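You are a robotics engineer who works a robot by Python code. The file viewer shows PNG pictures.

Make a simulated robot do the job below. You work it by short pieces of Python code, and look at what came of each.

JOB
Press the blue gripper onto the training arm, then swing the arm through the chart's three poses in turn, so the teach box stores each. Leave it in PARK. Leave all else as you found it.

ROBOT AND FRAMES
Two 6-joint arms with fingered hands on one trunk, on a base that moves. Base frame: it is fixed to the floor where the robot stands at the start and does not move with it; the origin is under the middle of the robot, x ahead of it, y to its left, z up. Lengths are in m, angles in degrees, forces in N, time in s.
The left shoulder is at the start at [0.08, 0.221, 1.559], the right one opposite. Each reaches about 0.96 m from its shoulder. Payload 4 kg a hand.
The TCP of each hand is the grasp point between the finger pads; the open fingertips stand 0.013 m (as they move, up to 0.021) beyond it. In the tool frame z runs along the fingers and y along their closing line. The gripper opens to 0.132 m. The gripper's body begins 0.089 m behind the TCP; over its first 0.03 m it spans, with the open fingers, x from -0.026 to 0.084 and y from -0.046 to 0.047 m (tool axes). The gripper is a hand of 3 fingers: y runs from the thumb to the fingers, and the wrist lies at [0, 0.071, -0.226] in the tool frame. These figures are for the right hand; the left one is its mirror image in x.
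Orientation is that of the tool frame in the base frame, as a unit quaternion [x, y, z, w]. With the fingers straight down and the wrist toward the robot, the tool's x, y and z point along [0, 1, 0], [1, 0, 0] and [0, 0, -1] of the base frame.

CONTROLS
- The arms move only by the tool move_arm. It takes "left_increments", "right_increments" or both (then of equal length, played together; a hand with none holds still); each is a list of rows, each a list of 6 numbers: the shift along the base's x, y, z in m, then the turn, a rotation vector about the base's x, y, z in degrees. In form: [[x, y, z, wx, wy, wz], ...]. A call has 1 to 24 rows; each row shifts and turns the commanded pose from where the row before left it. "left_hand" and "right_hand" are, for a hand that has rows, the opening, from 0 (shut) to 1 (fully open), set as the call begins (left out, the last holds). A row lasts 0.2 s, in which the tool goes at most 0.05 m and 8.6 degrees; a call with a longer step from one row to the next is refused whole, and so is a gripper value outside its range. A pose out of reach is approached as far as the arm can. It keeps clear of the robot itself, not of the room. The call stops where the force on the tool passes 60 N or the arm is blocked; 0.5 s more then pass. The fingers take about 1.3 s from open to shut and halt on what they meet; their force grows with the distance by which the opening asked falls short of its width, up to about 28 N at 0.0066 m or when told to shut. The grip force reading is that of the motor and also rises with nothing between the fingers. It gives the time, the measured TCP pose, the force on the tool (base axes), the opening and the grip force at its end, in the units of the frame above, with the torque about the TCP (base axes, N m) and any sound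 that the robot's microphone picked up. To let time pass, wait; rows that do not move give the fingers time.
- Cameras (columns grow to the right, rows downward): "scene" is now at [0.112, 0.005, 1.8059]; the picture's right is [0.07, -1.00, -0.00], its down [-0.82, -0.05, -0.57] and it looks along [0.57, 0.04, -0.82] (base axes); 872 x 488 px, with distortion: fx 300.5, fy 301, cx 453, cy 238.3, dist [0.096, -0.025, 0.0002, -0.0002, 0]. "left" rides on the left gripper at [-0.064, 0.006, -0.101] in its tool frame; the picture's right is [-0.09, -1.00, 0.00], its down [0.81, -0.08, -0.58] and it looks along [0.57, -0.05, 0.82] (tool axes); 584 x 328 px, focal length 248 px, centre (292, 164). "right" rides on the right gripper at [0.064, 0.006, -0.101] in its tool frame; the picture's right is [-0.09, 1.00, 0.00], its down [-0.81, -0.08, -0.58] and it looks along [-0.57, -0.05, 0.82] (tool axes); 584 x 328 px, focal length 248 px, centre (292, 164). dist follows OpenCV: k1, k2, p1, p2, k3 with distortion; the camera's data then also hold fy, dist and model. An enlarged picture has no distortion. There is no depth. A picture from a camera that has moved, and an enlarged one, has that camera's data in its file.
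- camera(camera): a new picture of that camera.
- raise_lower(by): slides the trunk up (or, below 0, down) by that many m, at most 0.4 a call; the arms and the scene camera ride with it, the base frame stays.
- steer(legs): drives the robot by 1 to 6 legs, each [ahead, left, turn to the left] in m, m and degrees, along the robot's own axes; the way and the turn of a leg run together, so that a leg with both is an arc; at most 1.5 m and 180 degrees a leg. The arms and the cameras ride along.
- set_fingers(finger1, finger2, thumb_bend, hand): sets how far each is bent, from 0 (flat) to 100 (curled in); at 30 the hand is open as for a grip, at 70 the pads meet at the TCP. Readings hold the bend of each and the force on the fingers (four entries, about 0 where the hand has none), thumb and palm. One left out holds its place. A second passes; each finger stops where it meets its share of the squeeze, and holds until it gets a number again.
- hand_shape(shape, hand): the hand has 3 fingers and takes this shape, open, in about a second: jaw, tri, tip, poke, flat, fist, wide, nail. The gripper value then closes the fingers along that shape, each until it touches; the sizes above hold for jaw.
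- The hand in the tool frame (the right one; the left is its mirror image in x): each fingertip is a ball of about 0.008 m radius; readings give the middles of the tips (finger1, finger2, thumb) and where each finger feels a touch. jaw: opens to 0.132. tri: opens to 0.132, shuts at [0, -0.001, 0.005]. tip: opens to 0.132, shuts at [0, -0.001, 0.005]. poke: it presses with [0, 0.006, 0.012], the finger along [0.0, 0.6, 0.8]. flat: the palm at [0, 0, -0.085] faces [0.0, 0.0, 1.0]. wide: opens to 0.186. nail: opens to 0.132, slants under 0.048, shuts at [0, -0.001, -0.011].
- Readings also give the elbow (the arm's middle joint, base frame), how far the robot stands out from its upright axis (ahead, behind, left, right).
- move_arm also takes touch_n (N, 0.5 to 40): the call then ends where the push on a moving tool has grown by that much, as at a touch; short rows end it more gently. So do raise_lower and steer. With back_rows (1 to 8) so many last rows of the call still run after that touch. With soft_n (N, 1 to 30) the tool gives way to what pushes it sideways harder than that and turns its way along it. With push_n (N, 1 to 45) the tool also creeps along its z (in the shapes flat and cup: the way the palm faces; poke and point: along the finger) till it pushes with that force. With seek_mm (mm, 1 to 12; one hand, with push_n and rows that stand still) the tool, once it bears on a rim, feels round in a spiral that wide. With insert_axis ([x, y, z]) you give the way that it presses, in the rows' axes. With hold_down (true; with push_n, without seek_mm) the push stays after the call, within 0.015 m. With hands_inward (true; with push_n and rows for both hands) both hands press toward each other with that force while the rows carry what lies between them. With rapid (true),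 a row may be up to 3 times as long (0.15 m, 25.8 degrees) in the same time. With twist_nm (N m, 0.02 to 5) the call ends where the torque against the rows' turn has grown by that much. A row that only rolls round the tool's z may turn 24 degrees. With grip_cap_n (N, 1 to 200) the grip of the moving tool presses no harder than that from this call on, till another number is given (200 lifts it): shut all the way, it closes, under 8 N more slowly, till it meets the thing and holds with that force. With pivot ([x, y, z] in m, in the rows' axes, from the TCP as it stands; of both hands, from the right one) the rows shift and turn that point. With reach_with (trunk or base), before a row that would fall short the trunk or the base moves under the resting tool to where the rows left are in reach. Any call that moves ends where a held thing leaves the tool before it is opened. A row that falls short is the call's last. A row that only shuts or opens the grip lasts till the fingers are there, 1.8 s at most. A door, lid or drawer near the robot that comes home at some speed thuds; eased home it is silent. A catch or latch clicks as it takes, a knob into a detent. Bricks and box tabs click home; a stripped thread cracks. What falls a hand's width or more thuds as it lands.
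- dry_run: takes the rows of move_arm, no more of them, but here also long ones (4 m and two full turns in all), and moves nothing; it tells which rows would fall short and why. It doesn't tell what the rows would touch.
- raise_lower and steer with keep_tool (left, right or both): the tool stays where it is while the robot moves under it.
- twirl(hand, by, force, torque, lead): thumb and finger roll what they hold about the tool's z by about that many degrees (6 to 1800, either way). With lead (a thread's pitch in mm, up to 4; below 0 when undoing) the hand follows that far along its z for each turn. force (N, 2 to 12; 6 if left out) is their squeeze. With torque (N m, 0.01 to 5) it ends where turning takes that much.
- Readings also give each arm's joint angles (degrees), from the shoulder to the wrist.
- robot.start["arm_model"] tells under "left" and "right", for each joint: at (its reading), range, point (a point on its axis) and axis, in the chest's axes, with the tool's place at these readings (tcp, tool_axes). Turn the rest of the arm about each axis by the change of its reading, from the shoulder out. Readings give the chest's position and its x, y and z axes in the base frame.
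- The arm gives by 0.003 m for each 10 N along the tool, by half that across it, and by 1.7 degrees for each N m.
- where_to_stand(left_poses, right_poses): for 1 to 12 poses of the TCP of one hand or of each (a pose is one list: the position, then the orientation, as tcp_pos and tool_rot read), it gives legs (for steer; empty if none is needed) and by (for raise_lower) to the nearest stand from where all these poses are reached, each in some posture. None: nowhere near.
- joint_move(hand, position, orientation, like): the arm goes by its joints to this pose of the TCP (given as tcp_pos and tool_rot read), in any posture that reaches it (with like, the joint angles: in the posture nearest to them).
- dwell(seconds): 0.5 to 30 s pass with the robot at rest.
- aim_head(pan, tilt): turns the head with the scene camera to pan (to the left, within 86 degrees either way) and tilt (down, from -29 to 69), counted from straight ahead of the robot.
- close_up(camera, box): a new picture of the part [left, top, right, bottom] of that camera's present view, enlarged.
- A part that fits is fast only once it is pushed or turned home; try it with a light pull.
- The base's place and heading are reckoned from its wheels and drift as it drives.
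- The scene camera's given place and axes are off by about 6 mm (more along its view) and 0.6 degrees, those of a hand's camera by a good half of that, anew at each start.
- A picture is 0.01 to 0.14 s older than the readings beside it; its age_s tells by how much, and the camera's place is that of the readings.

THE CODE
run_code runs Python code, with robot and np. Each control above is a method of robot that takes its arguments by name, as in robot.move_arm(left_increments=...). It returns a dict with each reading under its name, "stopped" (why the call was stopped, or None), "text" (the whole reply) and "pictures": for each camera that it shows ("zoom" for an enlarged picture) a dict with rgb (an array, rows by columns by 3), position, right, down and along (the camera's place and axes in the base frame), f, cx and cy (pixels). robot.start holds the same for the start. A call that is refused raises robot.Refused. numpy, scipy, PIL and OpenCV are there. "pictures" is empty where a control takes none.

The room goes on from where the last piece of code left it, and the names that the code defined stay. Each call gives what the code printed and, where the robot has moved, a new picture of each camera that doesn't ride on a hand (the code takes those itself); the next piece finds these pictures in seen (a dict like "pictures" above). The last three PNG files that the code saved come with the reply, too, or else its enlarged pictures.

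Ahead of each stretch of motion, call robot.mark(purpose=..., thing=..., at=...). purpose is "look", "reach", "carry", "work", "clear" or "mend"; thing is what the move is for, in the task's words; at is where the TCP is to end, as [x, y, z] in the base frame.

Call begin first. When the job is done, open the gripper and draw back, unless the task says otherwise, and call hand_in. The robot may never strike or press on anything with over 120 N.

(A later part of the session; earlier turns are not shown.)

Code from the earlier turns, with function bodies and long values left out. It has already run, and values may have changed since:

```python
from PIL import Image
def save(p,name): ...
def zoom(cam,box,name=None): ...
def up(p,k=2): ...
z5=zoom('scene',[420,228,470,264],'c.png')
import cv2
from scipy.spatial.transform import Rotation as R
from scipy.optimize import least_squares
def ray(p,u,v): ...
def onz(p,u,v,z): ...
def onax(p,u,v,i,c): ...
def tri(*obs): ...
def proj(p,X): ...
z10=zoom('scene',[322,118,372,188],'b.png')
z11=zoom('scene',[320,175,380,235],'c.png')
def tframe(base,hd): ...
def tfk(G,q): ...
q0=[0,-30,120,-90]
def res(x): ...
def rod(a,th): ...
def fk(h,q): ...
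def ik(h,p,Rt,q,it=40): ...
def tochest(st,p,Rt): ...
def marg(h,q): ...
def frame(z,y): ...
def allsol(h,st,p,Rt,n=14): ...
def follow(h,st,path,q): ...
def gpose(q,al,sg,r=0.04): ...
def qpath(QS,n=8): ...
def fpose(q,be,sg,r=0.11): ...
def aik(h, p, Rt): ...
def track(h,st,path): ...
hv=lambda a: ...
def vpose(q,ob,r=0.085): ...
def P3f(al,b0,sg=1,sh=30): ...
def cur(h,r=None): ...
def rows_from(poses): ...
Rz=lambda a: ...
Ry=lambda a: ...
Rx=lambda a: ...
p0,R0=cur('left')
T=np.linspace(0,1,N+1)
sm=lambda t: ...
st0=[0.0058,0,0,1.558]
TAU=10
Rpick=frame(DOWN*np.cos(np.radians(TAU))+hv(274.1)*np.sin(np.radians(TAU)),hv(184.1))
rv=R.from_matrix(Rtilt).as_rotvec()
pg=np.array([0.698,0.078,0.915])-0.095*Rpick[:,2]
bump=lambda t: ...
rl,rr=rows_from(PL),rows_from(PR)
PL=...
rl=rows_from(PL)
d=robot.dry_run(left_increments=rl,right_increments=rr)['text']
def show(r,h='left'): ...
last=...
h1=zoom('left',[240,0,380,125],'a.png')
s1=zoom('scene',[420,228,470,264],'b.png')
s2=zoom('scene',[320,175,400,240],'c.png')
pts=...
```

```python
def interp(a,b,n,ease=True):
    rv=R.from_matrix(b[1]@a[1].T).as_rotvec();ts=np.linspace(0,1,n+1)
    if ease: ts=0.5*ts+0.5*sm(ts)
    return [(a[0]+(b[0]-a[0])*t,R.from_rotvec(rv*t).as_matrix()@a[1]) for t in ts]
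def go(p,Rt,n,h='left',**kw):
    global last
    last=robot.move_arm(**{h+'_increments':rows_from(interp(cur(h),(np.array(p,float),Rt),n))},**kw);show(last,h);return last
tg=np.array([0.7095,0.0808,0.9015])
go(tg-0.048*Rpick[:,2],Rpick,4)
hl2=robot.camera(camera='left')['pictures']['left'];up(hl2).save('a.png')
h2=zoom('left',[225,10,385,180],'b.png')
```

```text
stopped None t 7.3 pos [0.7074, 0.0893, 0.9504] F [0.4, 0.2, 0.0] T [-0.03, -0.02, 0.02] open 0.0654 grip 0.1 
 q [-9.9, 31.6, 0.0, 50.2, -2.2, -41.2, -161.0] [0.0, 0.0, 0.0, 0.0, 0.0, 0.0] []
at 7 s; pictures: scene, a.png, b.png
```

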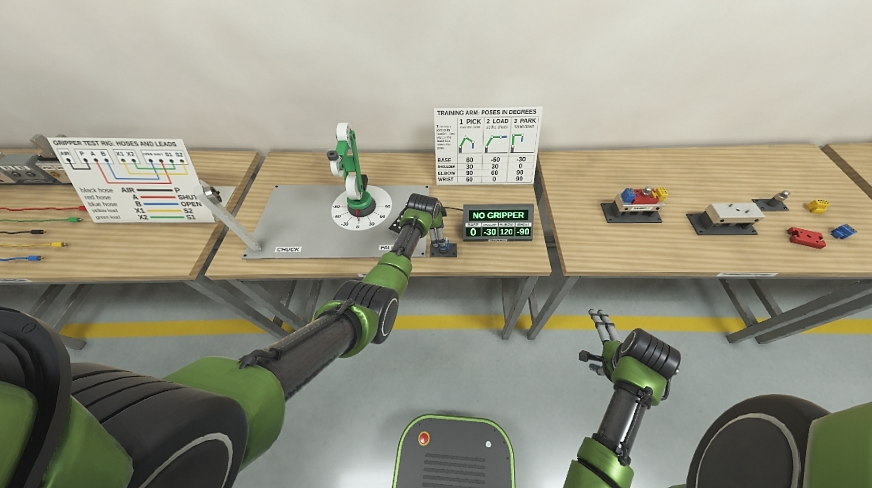

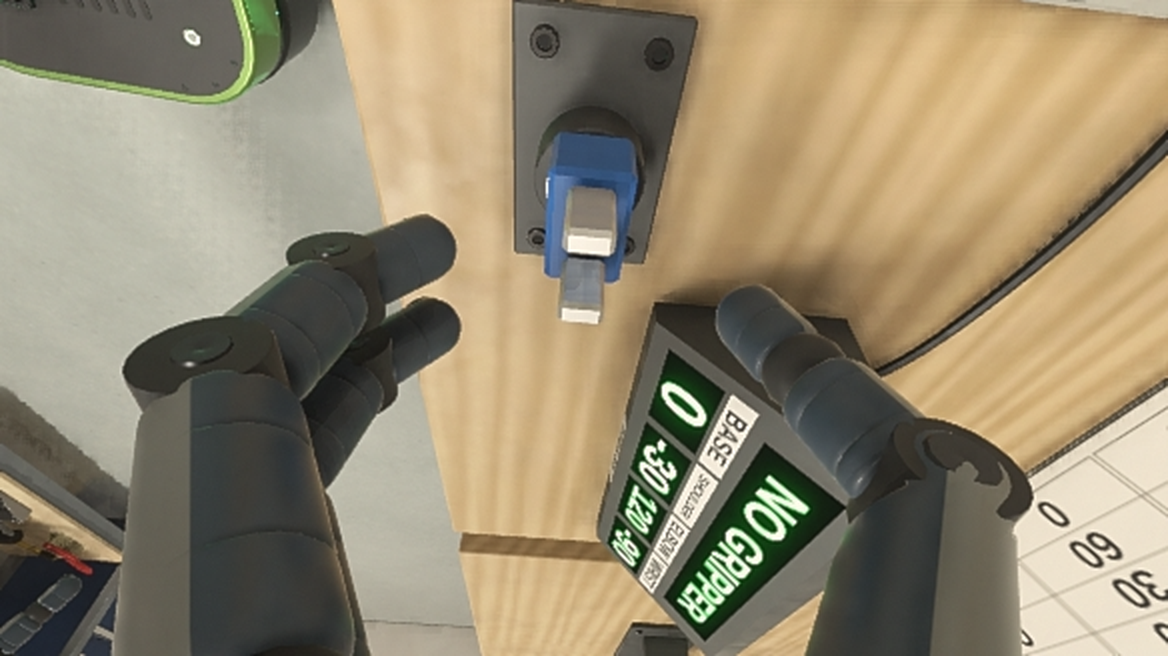

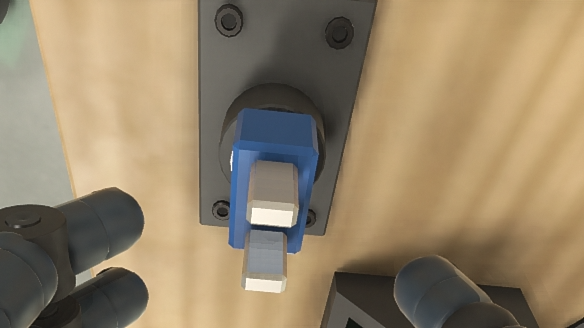

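```python
for n,a,b in [('screw FL',(245,26),(229,20)),('screw BL',(360,39),(340,32)),('screw FR',(227,243),(221,209)),('plate FR',(201,261),(200,223)),('plate BR',(340,273),(325,235)),
  ('jawL',(301,216),(272,214)),('jawR',(287,296),(263,285)),('top FL',(255,151),(234,143)),('top BL',(342,157),(317,148)),('top FR',(247,268),(230,246))]:
    print(n,*tri((h1,*a),(h2,*b)))
p,Rt=cur('left')
tips=np.array(last['left_fingertips'])@Rt.T+p
print(proj(h2,tips), 0.008*h2['f']/((tips-h2['position'])@h2['along']))
im=np.array(Image.fromarray(h2['rgb']).resize((1168,656),Image.LANCZOS))
for (u,v),r in zip(proj(h2,tips),0.008*h2['f']/((tips-h2['position'])@h2['along'])): cv2.circle(im,(int(2*u),int(2*v)),int(2*r),(255,0,0),1)
Image.fromarray(im).save('a.png')
```

```text
screw FL [0.6876 0.1177 0.8564] [0.0004, 0.0004]
screw BL [0.7253 0.1208 0.8576] [0.0005, 0.0005]
screw FR [0.6927 0.0426 0.8602] [0.0, 0.0]
plate FR [0.6836 0.0299 0.8559] [0.0002, 0.0002]
plate BR [0.7413 0.0374 0.8607] [0.0004, 0.0004]
jawL [0.708  0.0937 0.9311] [0.0, 0.0]
jawR [0.7094 0.0693 0.9334] [0.0002, 0.0002]
top FL [0.6949 0.0966 0.9009] [0.0004, 0.0004]
top BL [0.7203 0.1004 0.9031] [0.0, 0.0]
top FR [0.6984 0.0607 0.907 ] [0.0001, 0.0001]
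[[ 95.629  207.1955]
 [111.8862 288.3903]
 [427.3633 279.4134]] [33.8577 30.0091 30.9148]
at 7 s; pictures: a.png
```

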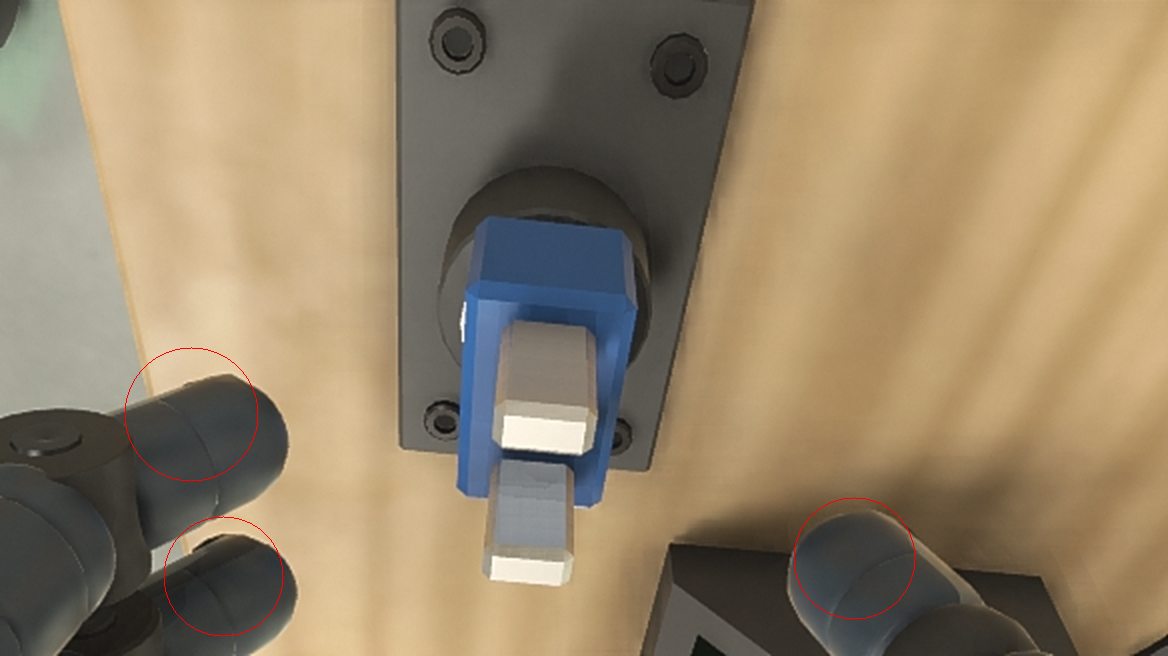

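```python
tg=np.array([0.7092,0.0828,0.9005])
go(tg,Rpick,5,left_hand=0.36)
last=robot.move_arm(left_increments=[[0]*6],left_hand=0.0);show(last);print(last['left_fingertips'],last['left_bend'])
hl3=robot.camera(camera='left')['pictures']['left'];up(hl3).save('a.png')
s3=zoom('scene',[420,228,470,264],'b.png')
```

```text
stopped None t 9.6 pos [0.7107, 0.0819, 0.8996] F [0.8, 0.0, -0.3] T [-0.03, 0.0, 0.03] open 0.0481 grip 0.1 
 q [-10.8, 38.7, 0.0, 28.8, -4.8, -26.6, -158.5] [0.0, 0.0, 0.0, 0.0, 0.0, 0.0] []
stopped None t 11.7 pos [0.7104, 0.082, 0.8993] F [0.0, -0.1, 1.3] T [-0.02, 0.01, 0.02] open 0.0254 grip 28.4 
 q [-10.8, 38.7, 0.0, 28.8, -4.7, -26.5, -158.5] [13.1, 13.0, 0.0, 0.0, 25.5, 0.1] []
[[-0.012, 0.0232, 0.0047], [0.0126, 0.0226, 0.0048], [-0.0002, -0.0139, 0.0021]] [61.0, 61.0, 65.0]
at 12 s; pictures: scene, a.png, b.png
```

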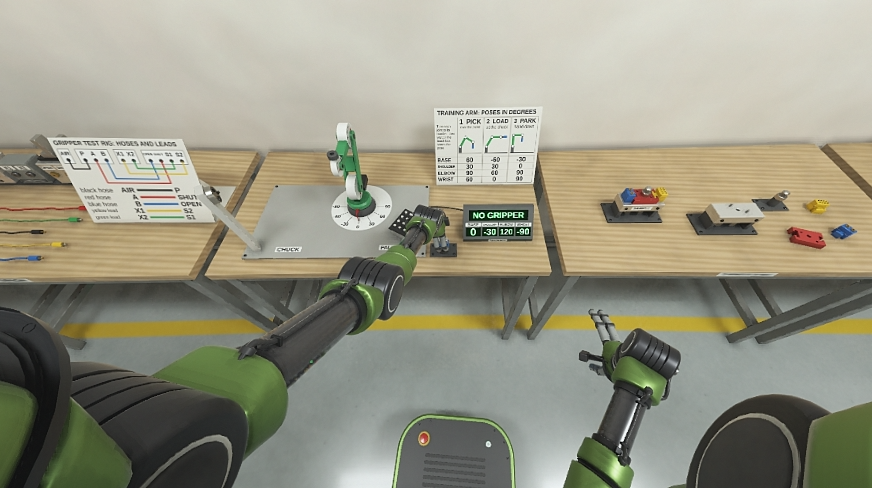

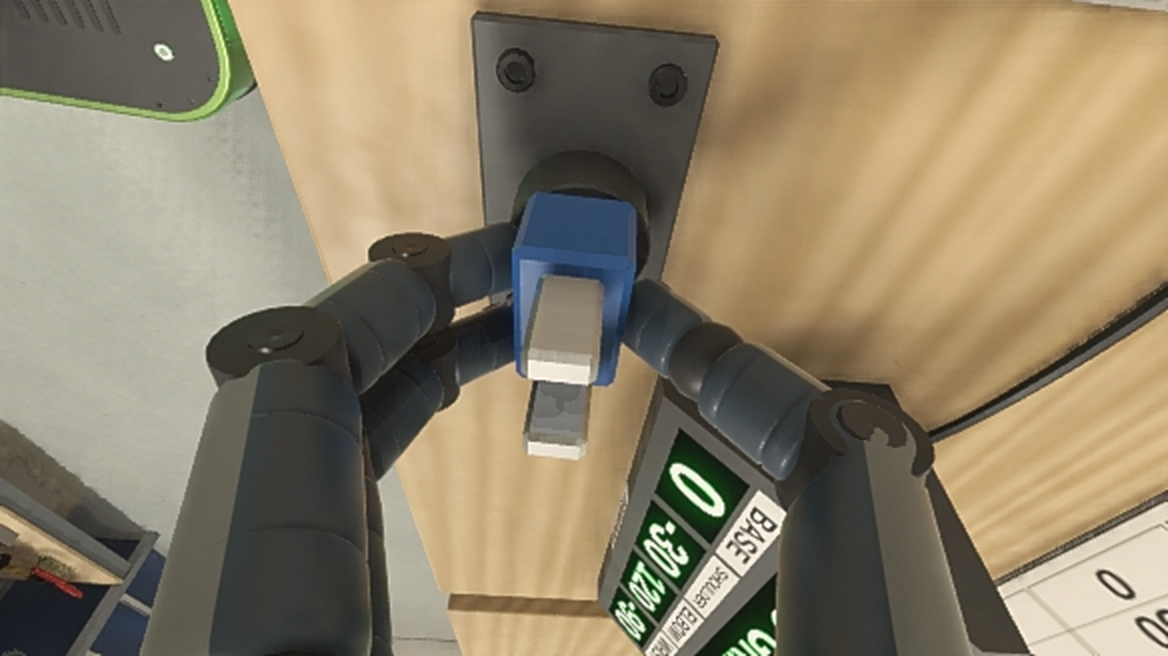

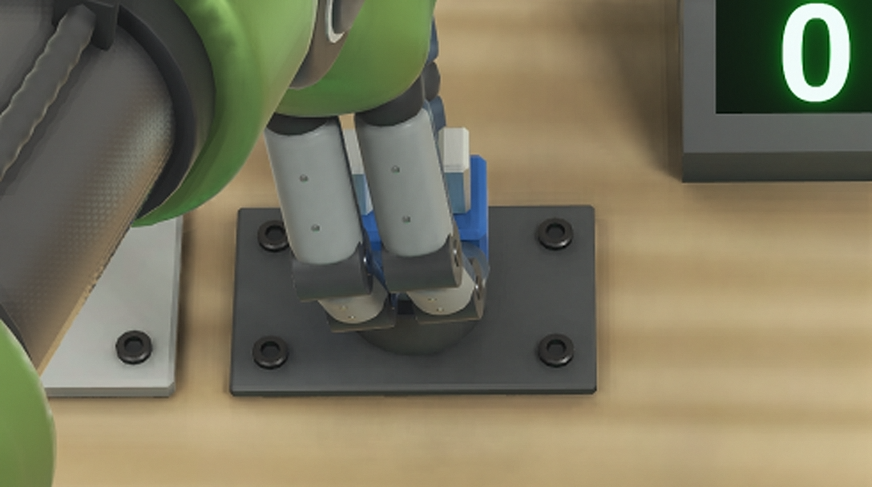

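```python
ticks=[(-90,286,238),(90,611,236),(-60,291,301),(60,577,299),(-30,340,348),(30,508,347),(0,420,366)]
def res(x):
    G=dict(x=x[0],y=x[1],zs=x[2],L1=x[3],L2=x[4],L3=x[5],hd=x[8]);k=tfk(G,q0);w1,w2=x[6],x[7]
    r=[]
    r+=list((proj(z11,k['S']+w1*k['s'])-[529,97])/z11['f']*1000)
    r+=list((proj(z10,k['E']+w1*k['s'])-[486,125])/z10['f']*1000)
    r+=list((proj(z10,k['W']+w2*k['s'])-[403,333])/z10['f']*1000)
    r+=list((proj(z10,k['F'])-[330,248])/z10['f']*1000)
    for a,u,v in ticks: r+=list((proj(s2,np.array([x[0],x[1],0.858])+x[9]*tframe(a,x[8])[0])-[u,v])/s2['f']*1000)
    r+=[(w1-0.027)*50,(w2-0.02)*50]
    return r
sol=least_squares(res,[0.89,0.43,1.0,0.18,0.15,0.06,0.027,0.02,4.1,0.09]);print(sol.x,np.array(sol.fun).round(1))
G=dict(zip(['x','y','zs','L1','L2','L3'],sol.x));G['hd']=sol.x[8]
for q in (q0,[60,30,90,60],[-60,30,60,0],[-30,0,90,90]):
    k=tfk(G,q);print(q,k['E'],k['W'],k['F'])
for x in (0.08,0.10,0.12):
 for yb in (0.36,0.39):
  st=[x,yb,0,1.558]
  o=[track('left',st,[gpose(q,180+TAU,1,0.068) for q in qpath([[0,-30,120,-90],e],8)])[0][0] for e in ([0,-20,70,60],[0,-10,60,60])]
  o+=[track('left',st,[vpose(q,25) for q in qpath([e,[60,30,90,60],[0,15,60,60]],4)])[0][0] for e in ([0,-20,70,60],[0,-10,60,60])]
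  o+=[track('left',st,P3f(al,0,1,15))[0][0] for al in (90,105)]
  print(x,yb,np.round(o))
```

```text
[0.8976 0.4301 0.9713 0.1804 0.1522 0.0501 0.0281 0.0167 4.0975 0.0886] [-0.1 -0.1  0.1 -0.3  0.   0.4  0.6 -0.2 -0.2 -0.1 -0.5  0.1 -0.1 -0.1  0.2  0.1 -0.1  0.1 -0.1  0.2 -0.  -0.1  0.1 -0.2]
[0, -30, 120, -90] [0.9876 0.4366 1.1275] [0.8358 0.4257 1.1275] [0.8358 0.4257 1.1776]
[60, 30, 90, 60] [0.8582 0.349  1.1275] [0.8007 0.2304 1.0514] [0.8007 0.2304 1.0013]
[-60, 30, 60, 0] [0.8471 0.5048 1.1275] [0.7618 0.6308 1.1275] [0.7337 0.6723 1.1275]
[-30, 0, 90, 90] [0.8976 0.4301 1.1517] [0.7607 0.4966 1.1517] [0.7607 0.4966 1.1015]
0.08 0.36 [   9.    9. -999.   18.    5.   15.]
0.08 0.39 [   9.    8. -999. -999.    3.   13.]
0.1 0.36 [   6.    6. -999.   13.    4.   15.]
0.1 0.39 [   6.    6. -999.   15.    2.   12.]
0.12 0.36 [ 3.  3. 16. 10.  3. 14.]
0.12 0.39 [ 3.  3. 18. 12.  1. 11.]
at 12 s; pictures: none, as the robot has not moved
```

```python
pgrasp,Rgrasp=cur('left');print(np.degrees(R.from_matrix(Rgrasp@Rpick.T).as_rotvec()))
Rins=Rz(90)@Rpick
F0=tfk(G,q0)['F']
for x,yb in ((0.08,0.36),(0.09,0.36),(0.10,0.36)):
  for dx,zz in ((0,1.2),(0,1.235),(-0.02,1.25),(-0.04,1.26)):
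    s=aik('left',*tochest([x,yb,0,1.558],[F0[0]+dx,F0[1],zz],Rins));print(x,yb,dx,zz,s[1].round() if s else None)
def bez(P,t):
    P=[np.array(p,float) for p in P]
    while len(P)>1: P=[a+(b-a)*t for a,b in zip(P[:-1],P[1:])]
    return P[0]
DR=np.array([0.09,0.36,0])
pend=np.array([F0[0]-0.015,F0[1],1.248])-DR
lift=[(pgrasp+[0,0,d],Rgrasp) for d in (0,0.005,0.013,0.024,0.04)]
n=14;rvv=R.from_matrix(Rins@Rgrasp.T).as_rotvec()
PC=lift+[(bez([lift[-1][0],lift[-1][0]+[0,0,0.11],pend-[0.0,0,0.05],pend],t),R.from_rotvec(rvv*(0.6*t+0.4*sm(t))).as_matrix()@Rgrasp) for t in np.linspace(0,1,n+1)[1:]]
rl=rows_from(PC);print(np.array(rl).round(3));print(track('left',st0,PC)[0][1].round())
print(robot.dry_run(left_increments=rl)['text'])
```

```text
[ 0.4195  0.1714 -0.4539]
0.08 0.36 0 1.2 [ -19.   60.   40.  -42. -105.  -72.]
0.08 0.36 0 1.235 [ -19.   61.   44.  -43. -109.  -75.]
0.08 0.36 -0.02 1.25 [ -20.   57.   54.  -44. -114.  -80.]
0.08 0.36 -0.04 1.26 [ -21.   54.   62.  -46. -118.  -83.]
0.09 0.36 0 1.2 [ -20.   57.   45.  -42. -107.  -74.]
0.09 0.36 0 1.235 [ -20.   58.   49.  -43. -111.  -77.]
0.09 0.36 -0.02 1.25 [ -20.   55.   58.  -45. -115.  -81.]
0.09 0.36 -0.04 1.26 [ -21.   52.   66.  -47. -119.  -84.]
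0.1 0.36 0 1.2 [ -20.   54.   50.  -43. -109.  -75.]
0.1 0.36 0 1.235 [ -20.   56.   53.  -44. -112.  -79.]
0.1 0.36 -0.02 1.25 [ -21.   53.   62.  -46. -117.  -82.]
0.1 0.36 -0.04 1.26 [ -21.   50.   69.  -47. -120.  -86.]
[[ 0.     0.     0.005  0.     0.     0.   ]
 [ 0.     0.     0.008  0.     0.     0.   ]
 [ 0.     0.     0.011  0.     0.     0.   ]
 [ 0.     0.     0.016  0.     0.     0.   ]
 [ 0.    -0.     0.024 -0.009 -0.023  4.404]
 [ 0.001 -0.001  0.025 -0.012 -0.027  5.353]
 [ 0.001 -0.001  0.026 -0.013 -0.032  6.145]
 [ 0.002 -0.001  0.026 -0.015 -0.035  6.777]
 [ 0.002 -0.002  0.026 -0.016 -0.037  7.252]
 [ 0.002 -0.002  0.026 -0.016 -0.039  7.569]
 [ 0.002 -0.002  0.025 -0.017 -0.04   7.727]
 [ 0.002 -0.002  0.024 -0.017 -0.04   7.727]
 [ 0.002 -0.002  0.023 -0.016 -0.039  7.569]
 [ 0.002 -0.002  0.021 -0.016 -0.037  7.252]
 [ 0.002 -0.001  0.019 -0.015 -0.035  6.777]
 [ 0.001 -0.001  0.017 -0.013 -0.032  6.145]
 [ 0.001 -0.001  0.015 -0.012 -0.027  5.353]
 [ 0.    -0.     0.012 -0.009 -0.023  4.404]]
[[ -11.   40.   25.   -5.  -25. -158.]
 [ -11.   39.   29.   -4.  -27. -159.]
 [ -11.   37.   34.   -4.  -30. -159.]
 [ -11.   35.   39.   -4.  -33. -160.]
 [ -11.   34.   44.   -3.  -38. -160.]
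 [ -11.   32.   52.   -8.  -44. -153.]
 [ -12.   31.   58.  -12.  -49. -146.]
 [ -13.   31.   62.  -17.  -55. -139.]
 [ -14.   31.   66.  -21.  -62. -132.]
 [ -15.   32.   68.  -25.  -68. -125.]
 [ -16.   34.   69.  -29.  -75. -119.]
 [ -17.   36.   70.  -33.  -81. -113.]
 [ -18.   39.   70.  -36.  -88. -107.]
 [ -19.   41.   68.  -39.  -94. -102.]
 [ -19.   44.   67.  -41.  -99.  -97.]
 [ -20.   47.   65.  -42. -104.  -92.]
 [ -20.   50.   62.  -44. -109.  -88.]
 [ -20.   52.   60.  -44. -112.  -84.]
 [ -20.   54.   58.  -45. -115.  -81.]]
every row is in reach
left fingertips at the last pose, as now bent (base frame): [[0.722, 0.042, 1.241], [0.745, 0.044, 1.245], [0.73, 0.079, 1.246]]
at 12 s; pictures: scene
```

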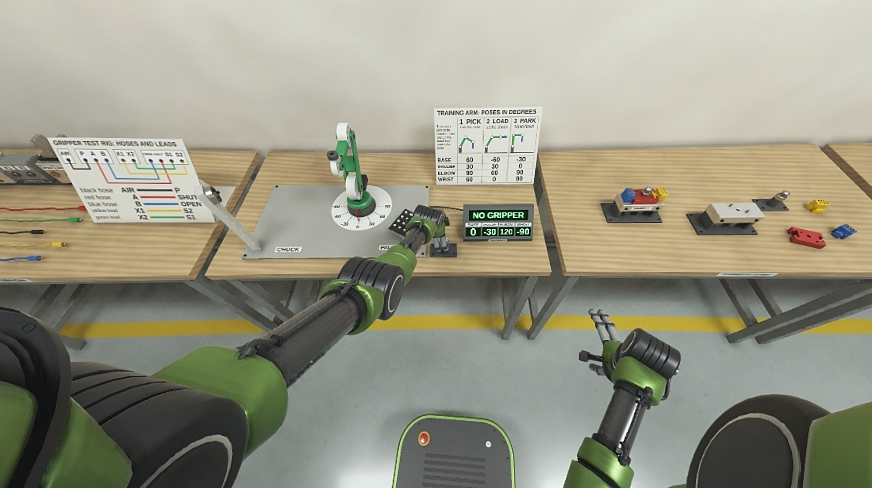

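```python
DR=np.array([0.085,0.36,0]);pend=np.array([F0[0]-0.012,F0[1],1.248])-DR
PC=lift+[(bez([lift[-1][0],lift[-1][0]+[0,0,0.11],pend-[0.0,0,0.05],pend],t),R.from_rotvec(rvv*(0.6*t+0.4*sm(t))).as_matrix()@Rgrasp) for t in np.linspace(0,1,n+1)[1:]]
robot.mark(purpose='carry',thing='blue gripper',at=[0.836,0.426,1.2])
last=robot.move_arm(left_increments=rows_from(PC));show(last);print(last['left_fingertips'])
hl4=robot.camera(camera='left')['pictures']['left'];up(hl4).save('a.png')
sc=robot.camera(camera='scene')['pictures']['scene'];u,v=proj(sc,cur('left')[0]);print(u,v)
s4=zoom('scene',[int(u-35),int(v-22),int(u+35),int(v+28)],'b.png')
h4=zoom('left',[215,60,365,240],'c.png')
```

```text
stopped None t 16.2 pos [0.7403, 0.065, 1.2492] F [0.6, -0.3, -0.6] T [0.01, 0.0, 0.0] open 0.0245 grip 27.7 
 q [-20.3, 56.1, 0.0, 55.7, -45.2, -114.6, -80.2] [13.0, 12.3, 0.1, 0.0, 25.2, 0.0] []
[[-0.0117, 0.0219, 0.0056], [0.0126, 0.0226, 0.0048], [-0.0002, -0.0139, 0.0021]]
445.8076498965147 162.81153118799165
at 16 s; pictures: scene, a.png, b.png, c.png
```

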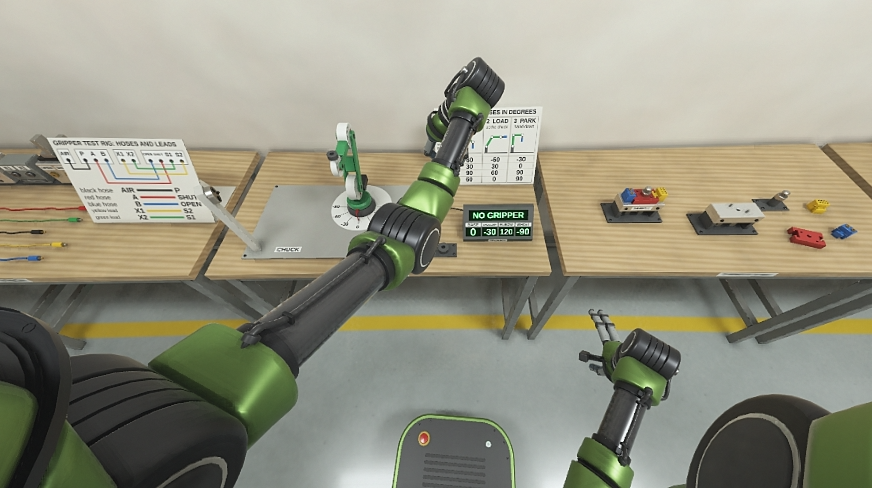

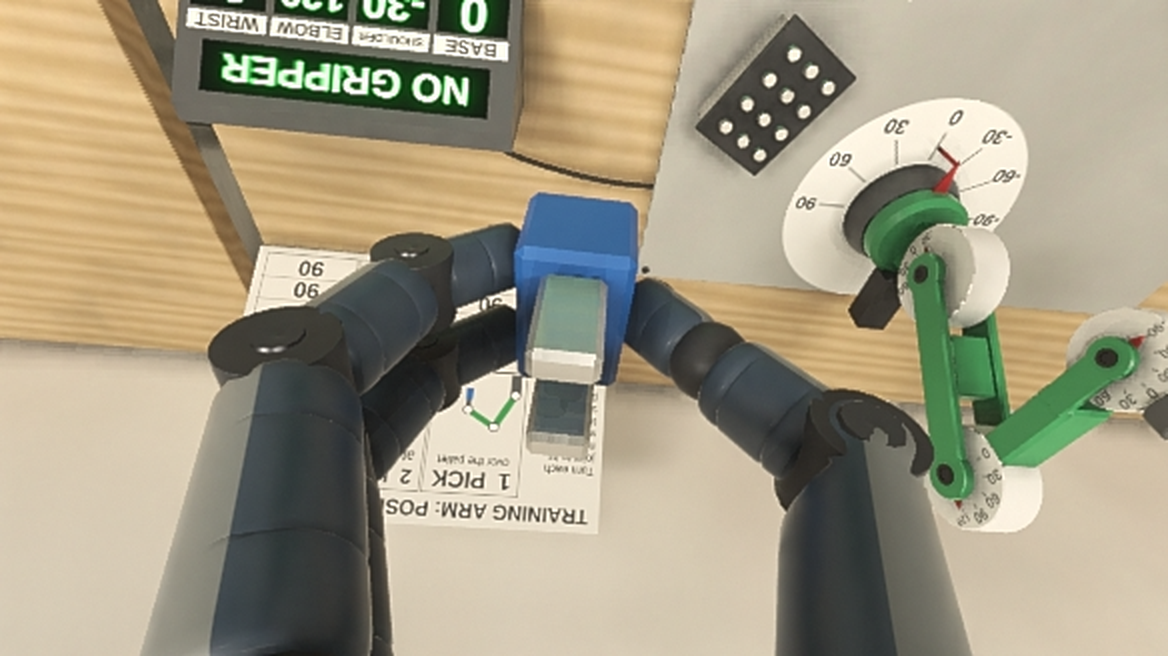

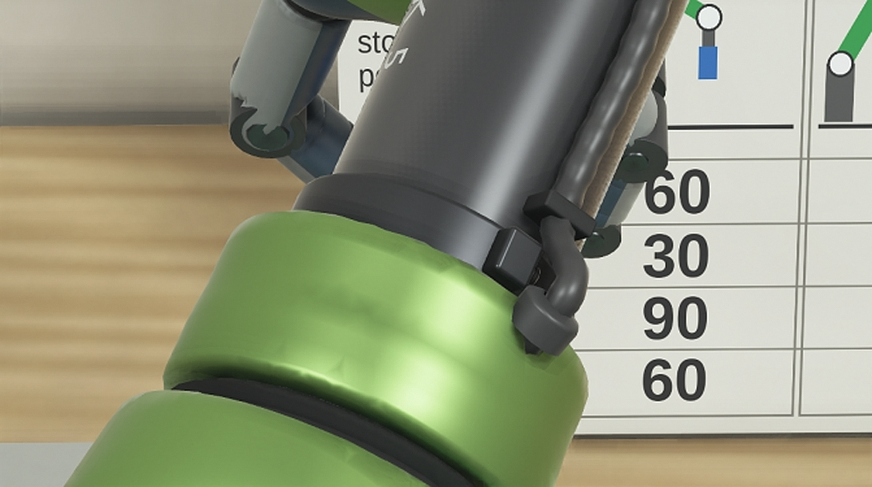

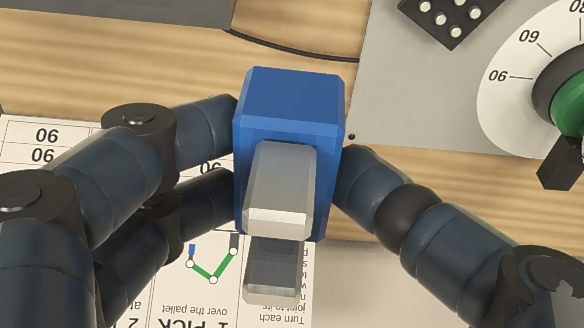

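```python
last=robot.steer(legs=[[0.085,0.36,0]]);show(last);print(last['robot x, y, heading'],last['chest position'],last['chest axes'])
hl5=robot.camera(camera='left')['pictures']['left'];up(hl5).save('a.png')
h5=zoom('left',[200,30,400,230],'b.png')
sc=robot.camera(camera='scene')['pictures']['scene'];u,v=proj(sc,F0);print(u,v)
s5=zoom('scene',[int(u-60),int(v-30),int(u+60),int(v+90)],'c.png')
```

```text
stopped None t 19.4 pos [0.8256, 0.4119, 1.2485] F [-0.8, 0.0, -0.9] T [0.02, -0.01, 0.0] open 0.0251 grip 28.2 
 q [-20.3, 55.9, 0.0, 55.8, -45.1, -114.6, -80.3] [13.1, 13.0, 0.0, 0.0, 26.1, 0.0] []
[0.0821, 0.3518, -0.2] [0.0898, 0.3485, 1.5586] [[1.0, -0.005, -0.0024], [0.005, 1.0, 0.0014], [0.0023, -0.0014, 1.0]]
441.8662573900038 179.46974115183585
at 19 s; pictures: scene, a.png, b.png, c.png
```

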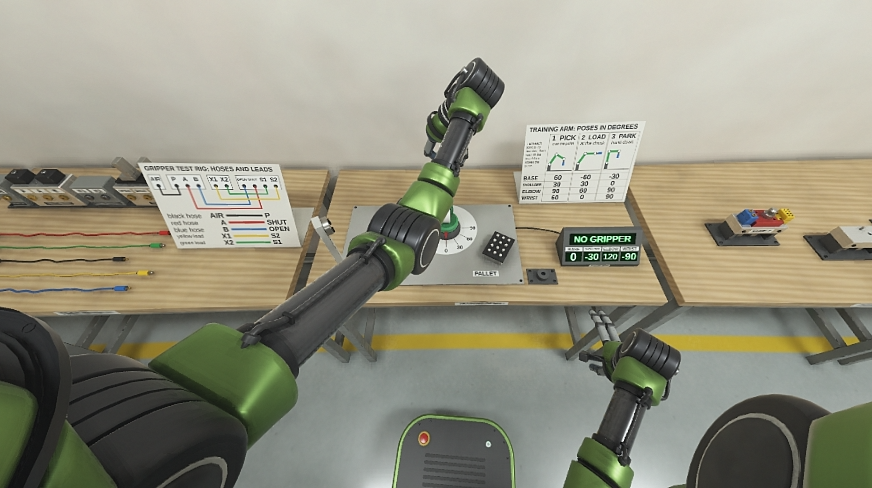

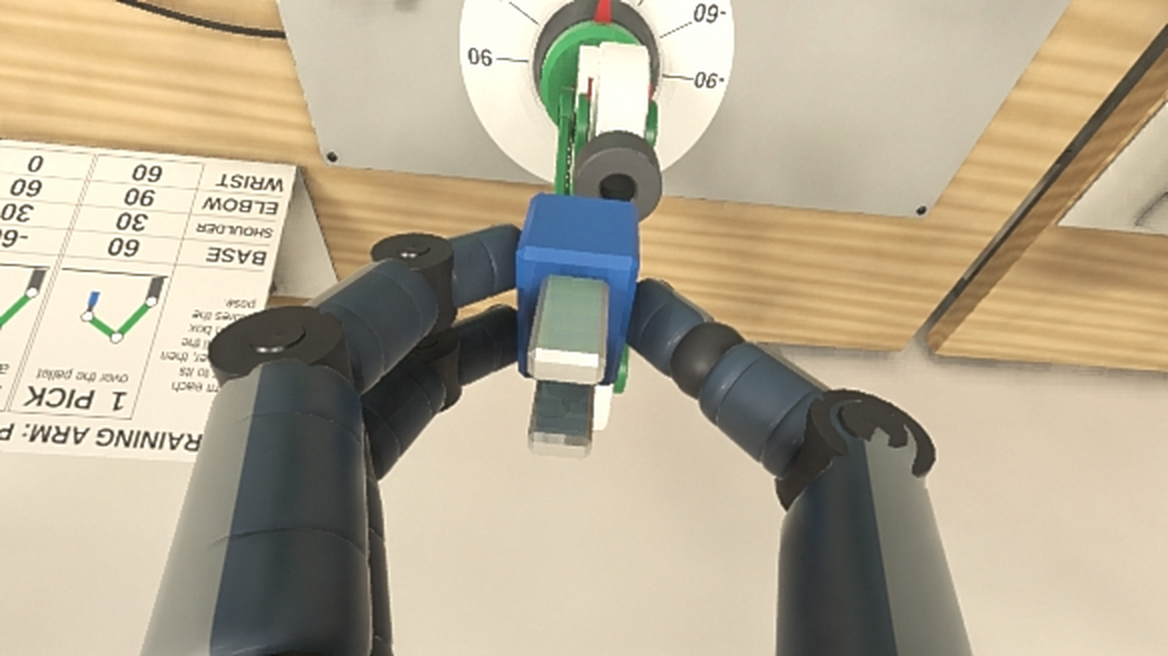

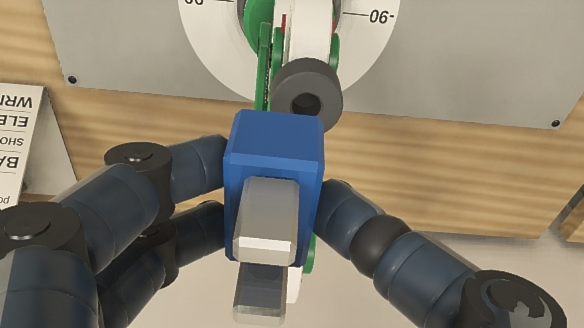

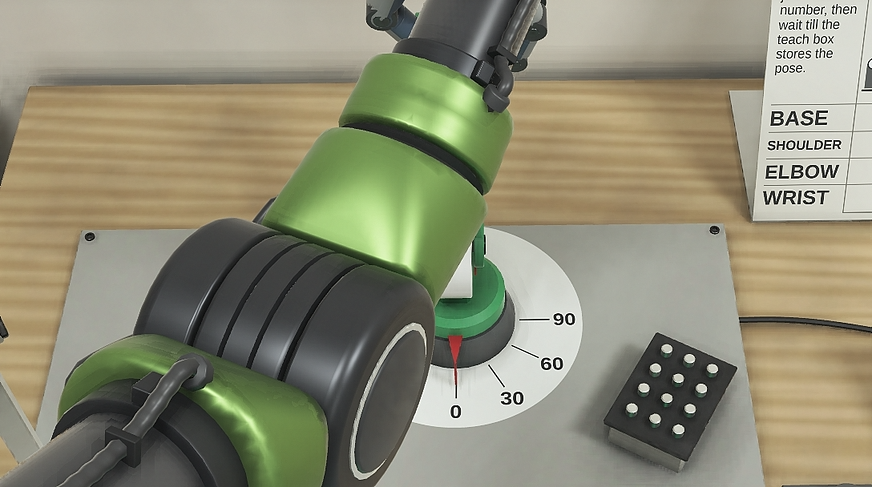

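```python
h6=zoom('left',[275,58,345,118],'a.png')
h7=zoom('left',[245,85,335,240],'b.png')
h8=zoom('left',[215,0,385,110],'c.png')
for p in (h6,h7,h8):print(p['f'],p['cx'],p['cy'],p['rgb'].shape)
```

```text
1357.3 193.6 579.5 (328, 584, 3)
525.4 296.2 167.2 (328, 584, 3)
740.3 268.1 489.0 (328, 584, 3)
at 19 s; pictures: a.png, b.png, c.png
```

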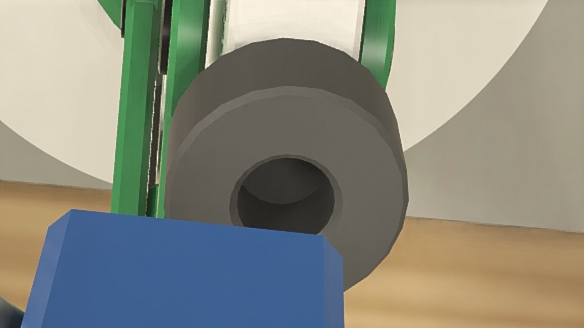

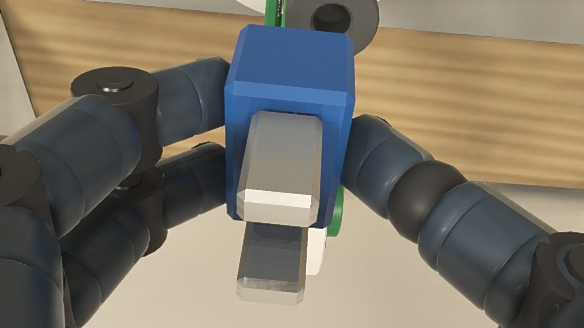

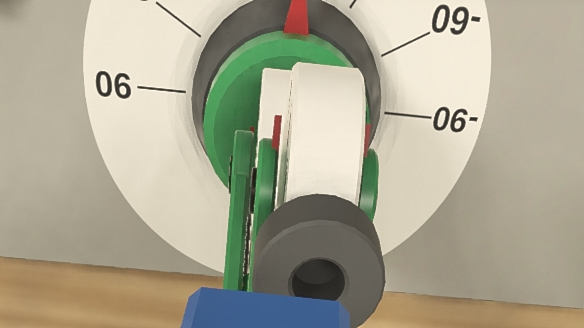

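```python
pT,RT=cur('left')
for zz in (1.172,1.1776,1.183):
    a,b,c=onz(h6,164,203,zz),onz(h6,409,203,zz),onz(h6,286.5,203,zz)
    print(zz,'dia',np.linalg.norm(a-b),'centre',c,'hole',np.linalg.norm(onz(h6,230,203,zz)-onz(h6,343,203,zz)),'near rim',onz(h6,292,154,zz))
o,dv=ray(z10,330,248);print('scene dia',82/z10['f']*((F0-o)@z10['along']))
print('dial',onz(h8,138,87,0.858),onz(h8,432,117,0.858),(onz(h8,138,87,0.858)+onz(h8,432,117,0.858))/2)
print('dial scene',[onz(s5,u,v,0.858) for u,v in ((549,320),(456,399),(538,358),(504,386))])
print('dial model',[np.array([G['x'],G['y'],0.858])+0.0886*tframe(a,G['hd'])[0] for a in (90,0,60,30)])
print('screws at grasp',onz(hl3,516/2,68/2,0.858),onz(hl3,668/2,83/2,0.858), 'in h2',onz(h2,229,20,0.858),onz(h2,340,32,0.858))
# gripper model fit: local a (toward far jaw), b (toward picture right), c up
def gp(d):
    wa,wb,zb,zt,ja,jz,jw,jb=d
    return np.array([[-wa,-wb,zb],[-wa,wb,zb],[-wa,-wb,zt],[-wa,wb,zt],[-ja-jw,-jb,jz],[-ja-jw,jb,jz],[-ja+jw,jb,jz],[-ja+jw,-jb,jz],[ja-jw,-jb,jz],[ja-jw,jb,jz],[ja+jw,jb,jz],[ja+jw,-jb,jz]])
o2=np.array([(245,108),(310,114),(240,140),(312,146),(253,205),(294,209),(293,226),(251,223),(247,278),(283,280),(282,292),(245,290)])
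o1=np.array([(265,118),(332,124),(262,146),(336,153),(281,205),(322,209),(319,229),(279,225),(270,288),(306,291),(305,305),(268,303)])
o7=np.array([(248,24),(347,35),(235,81),(346,91),(246,203),(311,208),(308,223),(245,219),(242,291),(299,294),(298,304),(243,301)])
B=np.c_[hv(274.1),hv(4.1),[0,0,1]]
def rr_(x):
    P=gp(np.r_[x[:2],0,x[2:7]]);Rh=Rz(x[10])@B;W=P@Rh.T+x[7:10]
    Rg=R.from_rotvec(x[14:17]).as_matrix()@Rz(90)@B;W2=P@Rg.T+x[11:14]
    return np.r_[(proj(h1,W)-o1).ravel(),(proj(h2,W)-o2).ravel(),(proj(h7,W2)-o7).ravel(),(x[0]-0.02)*3000]
x0=np.r_[0.02,0.011,0.022,0.0125,0.048,0.003,0.005,0.709,0.0815,0.884,0,pT+[0,0,-0.015],0,0,0]
so=least_squares(rr_,x0);x=so.x;print(x[:7],x[7:11],x[11:14],np.degrees(x[14:17]),np.abs(so.fun).max())
Rg=R.from_rotvec(x[14:17]).as_matrix()@Rz(90)@B;print('axis',Rg[:,2],'body bottom in tool',RT.T@(x[11:14]-pT),'holder way',Rgrasp.T@(x[7:10]-pgrasp),'axis tool',RT.T@Rg[:,2],Rgrasp.T@[0,0,1])
```

```text
1.172 dia 0.0326857992576154 centre [0.8336 0.4244 1.172 ] hole 0.01507548442612682 near rim [0.8266 0.4237 1.172 ]
1.1776 dia 0.03156765340640802 centre [0.8306 0.4235 1.1776] hole 0.014559768404219003 near rim [0.8238 0.4228 1.1776]
1.183 dia 0.03048944133560086 centre [0.8276 0.4227 1.183 ] hole 0.014062470811664967 near rim [0.8211 0.422  1.183 ]
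scene dia 0.03615250899460812
dial [0.897  0.3417 0.858 ] [0.8846 0.5185 0.858 ] [0.8908 0.4301 0.858 ]
dial scene [array([0.9022, 0.3354, 0.858 ]), array([0.8068, 0.4179, 0.858 ]), array([0.8571, 0.3443, 0.858 ]), array([0.8237, 0.3746, 0.858 ])]
dial model [array([0.904 , 0.3418, 0.858 ]), array([0.8093, 0.4238, 0.858 ]), array([0.8589, 0.3504, 0.858 ]), array([0.8243, 0.3805, 0.858 ])]
screws at grasp [0.6866 0.1178 0.858 ] [0.7239 0.1205 0.858 ] in h2 [0.6878 0.1178 0.858 ] [0.7257 0.1206 0.858 ]
[0.0203 0.0109 0.0219 0.0129 0.0484 0.0024 0.0055] [0.709  0.0809 0.8836 0.257 ] [0.8251 0.4095 1.2307] [ 2.986  -0.6712  0.7464] 3.1173258102382135
axis [-0.0114 -0.0522  0.9986] body bottom in tool [-0.0037  0.0025  0.0174] holder way [-0.0016  0.0014  0.0156] axis tool [ 0.1568  0.0413 -0.9868] [ 0.1662  0.0025 -0.9861]
at 19 s; pictures: none, as the robot has not moved
```

```python
k=tfk(G,q0)
for n,a,b,m in [('shoulder',(z11,529,97),(927/2,273/2),k['S']+0.028*k['s']),('elbow',(z10,486,125),(945/2,474/2),k['E']+0.028*k['s']),('wrist',(z10,403,333),(1106/2,358/2),k['W']+0.017*k['s'])]:
    print(n,*tri(a,(hl4,*b)),m)
for a,(u,v) in ((90,(821,205)),(0,(945,132)),(60,(852,171)),(30,(897,141))):
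    print(a,onz(hl4,u/2,v/2,0.858),np.array([G['x'],G['y'],0.858])+0.0886*tframe(a,G['hd'])[0])
def circ(c,r,n=60): return np.array([c+r*hv(a) for a in np.linspace(0,360,n)])
im=np.array(Image.fromarray(z10['rgb'][200:330,270:400]).resize((780,780),Image.LANCZOS))
for r in (0.016,0.017):
    uv=proj(z10,circ(F0,r));print(r,uv[:,0].min(),uv[:,0].max())
    cv2.polylines(im,[((uv-[270,200]+0.5)*6).astype(np.int32)],True,(255,0,0),1)
Image.fromarray(im).save('a.png')
```

```text
shoulder [0.8815 0.3929 0.9902] [0.0, 0.0] [0.8996 0.4022 0.9713]
elbow [0.9809 0.4056 1.1318] [0.0015, 0.0015] [0.9896 0.4086 1.1275]
wrist [0.8335 0.407  1.1306] [0.0005, 0.0005] [0.837  0.4087 1.1275]
90 [0.901  0.3493 0.858 ] [0.904  0.3418 0.858 ]
0 [0.8054 0.4274 0.858 ] [0.8093 0.4238 0.858 ]
60 [0.8585 0.3608 0.858 ] [0.8589 0.3504 0.858 ]
30 [0.8216 0.3871 0.858 ] [0.8243 0.3805 0.858 ]
0.016 294.02490994662537 368.3581204491769
0.017 291.6918376119337 370.6721486969657
at 19 s; pictures: a.png
```

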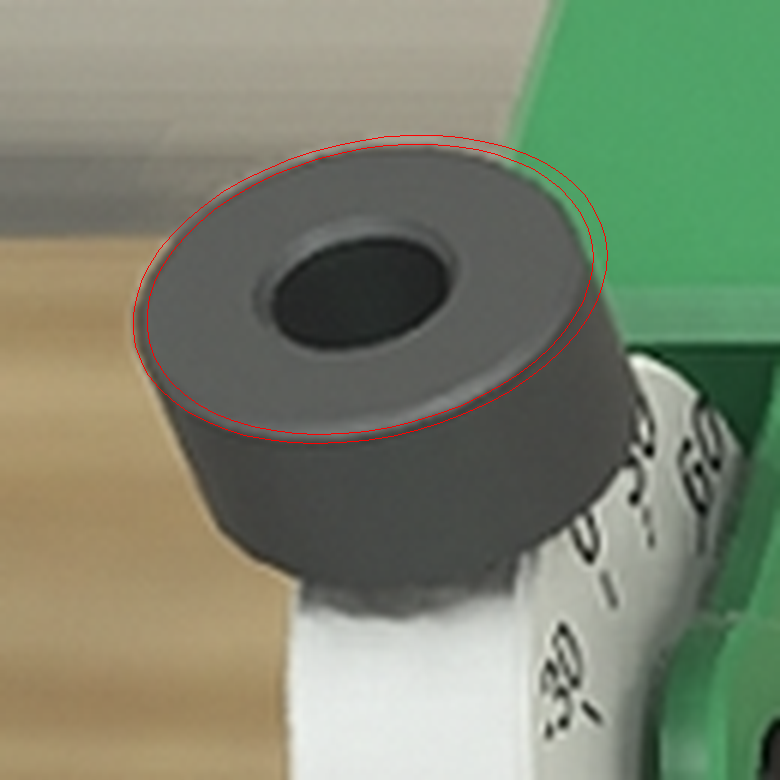

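```python
bb=np.array([-0.003,0.002,0.017]);axT=np.array([0.159,0.038,-0.9865]);axT/=np.linalg.norm(axT)
aw=RT@axT;cr=np.cross(aw,[0,0,1.]);Rv=R.from_rotvec(cr/np.linalg.norm(cr)*np.arcsin(np.linalg.norm(cr))).as_matrix()@RT
Rv=Rz(-0.7)@Rv
SK=np.array([0.832,0.424,1.175])
go(SK+[0,0,0.032]-Rv@bb,Rv,4)
h9=zoom('left',[245,55,345,135],'a.png')
pT,RT=cur('left');print('body bottom',pT+RT@bb,'axis',RT@axT)
im=np.array(Image.fromarray(h9['rgb']).resize((1168,656),Image.LANCZOS))
cv2.polylines(im,[((proj(h9,circ(SK,0.016))+0.5)*2).astype(np.int32)],True,(255,0,0),1)
cv2.polylines(im,[((proj(h9,circ(SK-[0,0,0.018],0.016))+0.5)*2).astype(np.int32)],True,(255,255,0),1)
Image.fromarray(im).save('a.png')
im=np.array(Image.fromarray(h6['rgb']).resize((1168,656),Image.LANCZOS))
cv2.polylines(im,[((proj(h6,circ(SK,0.016))+0.5)*2).astype(np.int32)],True,(255,0,0),1)
cv2.polylines(im,[((proj(h6,circ(SK-[0,0,0.018],0.016))+0.5)*2).astype(np.int32)],True,(255,255,0),1)
Image.fromarray(im).save('b.png')
```

```text
stopped None t 20.7 pos [0.8314, 0.4286, 1.2245] F [0.3, 0.4, -0.5] T [0.02, -0.05, 0.01] open 0.0247 grip 28.1 
 q [-18.0, 54.5, 0.0, 55.3, -41.4, -111.6, -79.7] [12.5, 12.5, 0.1, 0.0, 25.0, 0.0] []
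body bottom [0.8314 0.4259 1.2073] axis [-0.0033  0.0011  1.    ]
at 21 s; pictures: scene, a.png, b.png
```

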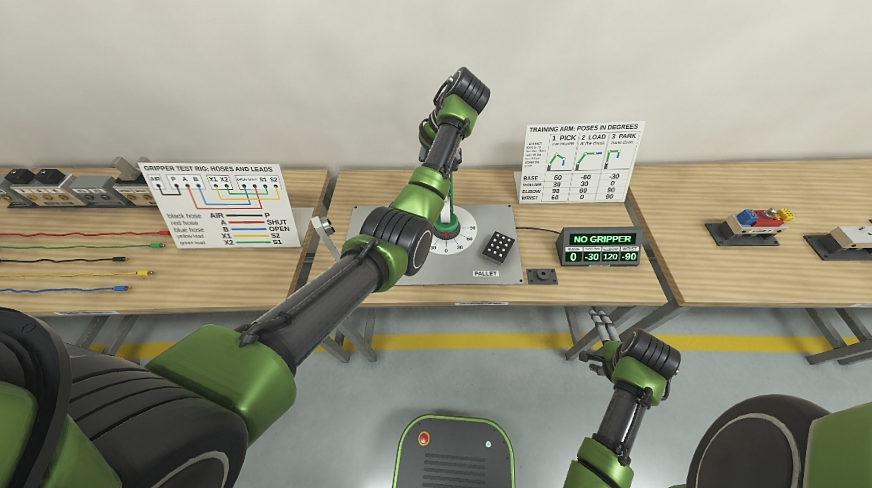

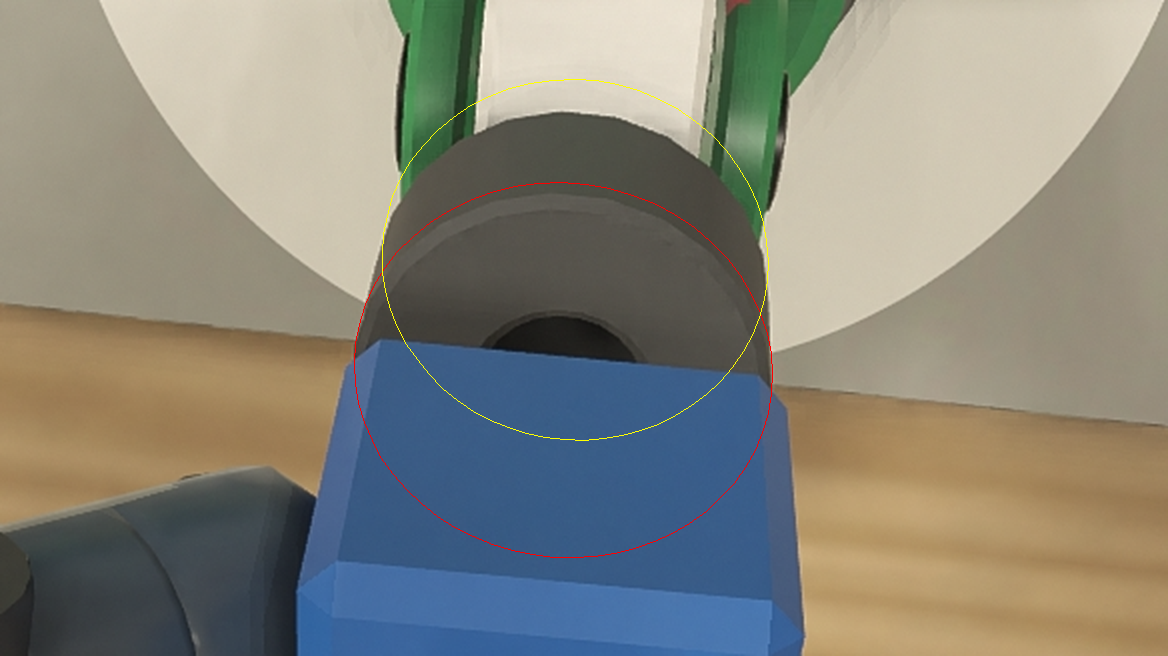

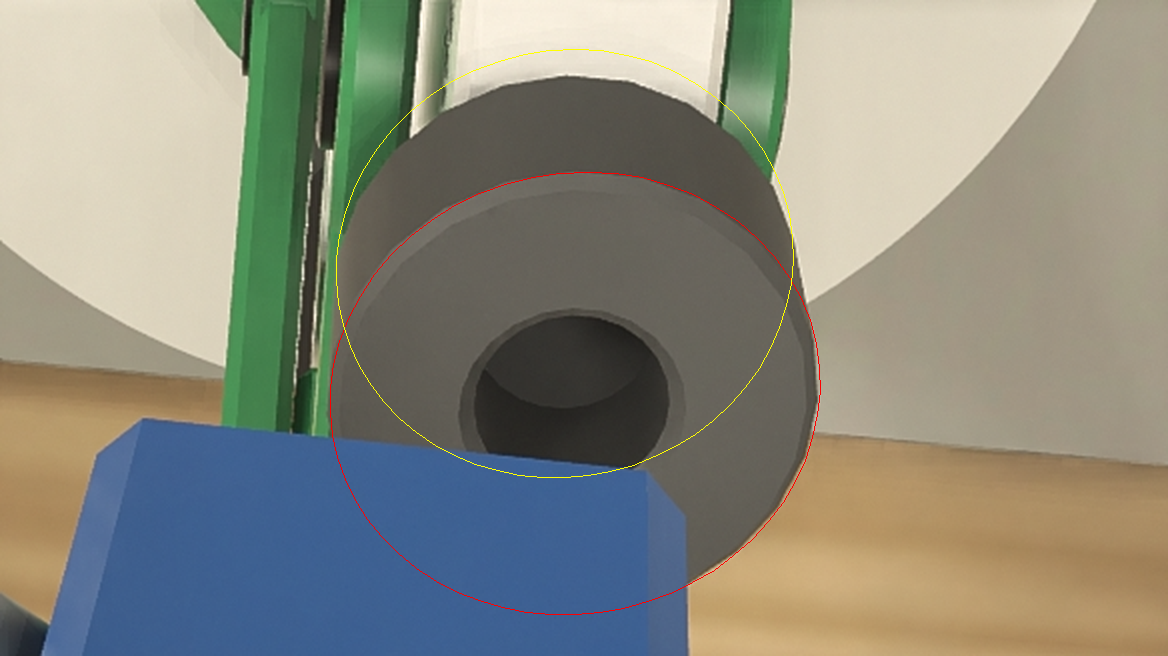

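```python
SK=np.array([0.8328,0.4242,1.176])
b=pT+RT@bb;dx,dy=(SK-b)[:2]
robot.mark(purpose='work',thing='blue gripper onto the training arm',at=[0.833,0.427,1.197])
rows=[[dx*0.6,dy*0.6,-0.004,0,0,0],[dx*0.4,dy*0.4,-0.004,0,0,0]]+[[0,0,-0.003,0,0,0]]*7
last=robot.move_arm(left_increments=rows,touch_n=4);show(last)
pT,RT=cur('left');print('body bottom',pT+RT@bb,last['left_fingertips'])
def box(name='c.png',b=[550,218,650,274]):
    return zoom('scene',b,name)
h10=zoom('left',[225,55,365,235],'a.png');box();print(last['text'][:300])
```

```text
stopped stopped in row 9 (left hand): the force on the tool changed by as much as was asked; the commanded pose now lies on the row's line, as far along as the tool got t 23.0 pos [0.8319, 0.4269, 1.1998] F [-2.4, 2.3, -1.0] T [0.1, 0.02, -0.02] open 0.0245 grip 28.0 
 q [-18.1, 53.9, 0.0, 52.3, -40.7, -109.0, -77.2] [12.3, 12.2, 0.0, 0.0, 27.2, 0.0] [('heard', 'snap')]
body bottom [0.8318 0.4242 1.1826] [[-0.0114, 0.0211, 0.0044], [0.0121, 0.0211, 0.0039], [0.0008, -0.0156, 0.003]]
clock: 23.0
left_tcp_pos: [0.8319, 0.4269, 1.1998]
left_tool_rot: [0.996, 0.033, 0.081, 0.016]
left_ft_force: [-2.4, 2.3, -1.0]
left_ft_torque: [0.1, 0.02, -0.02]
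left_opening: 0.0245
left_finger_force: 28.0
left_shape: jaw
left_bend: [62.0, 62.0, 65.0]
left_finger forces: [12.3, 12.2, 0.0, 0.0, 27.
at 23 s; pictures: scene, a.png, c.png
```

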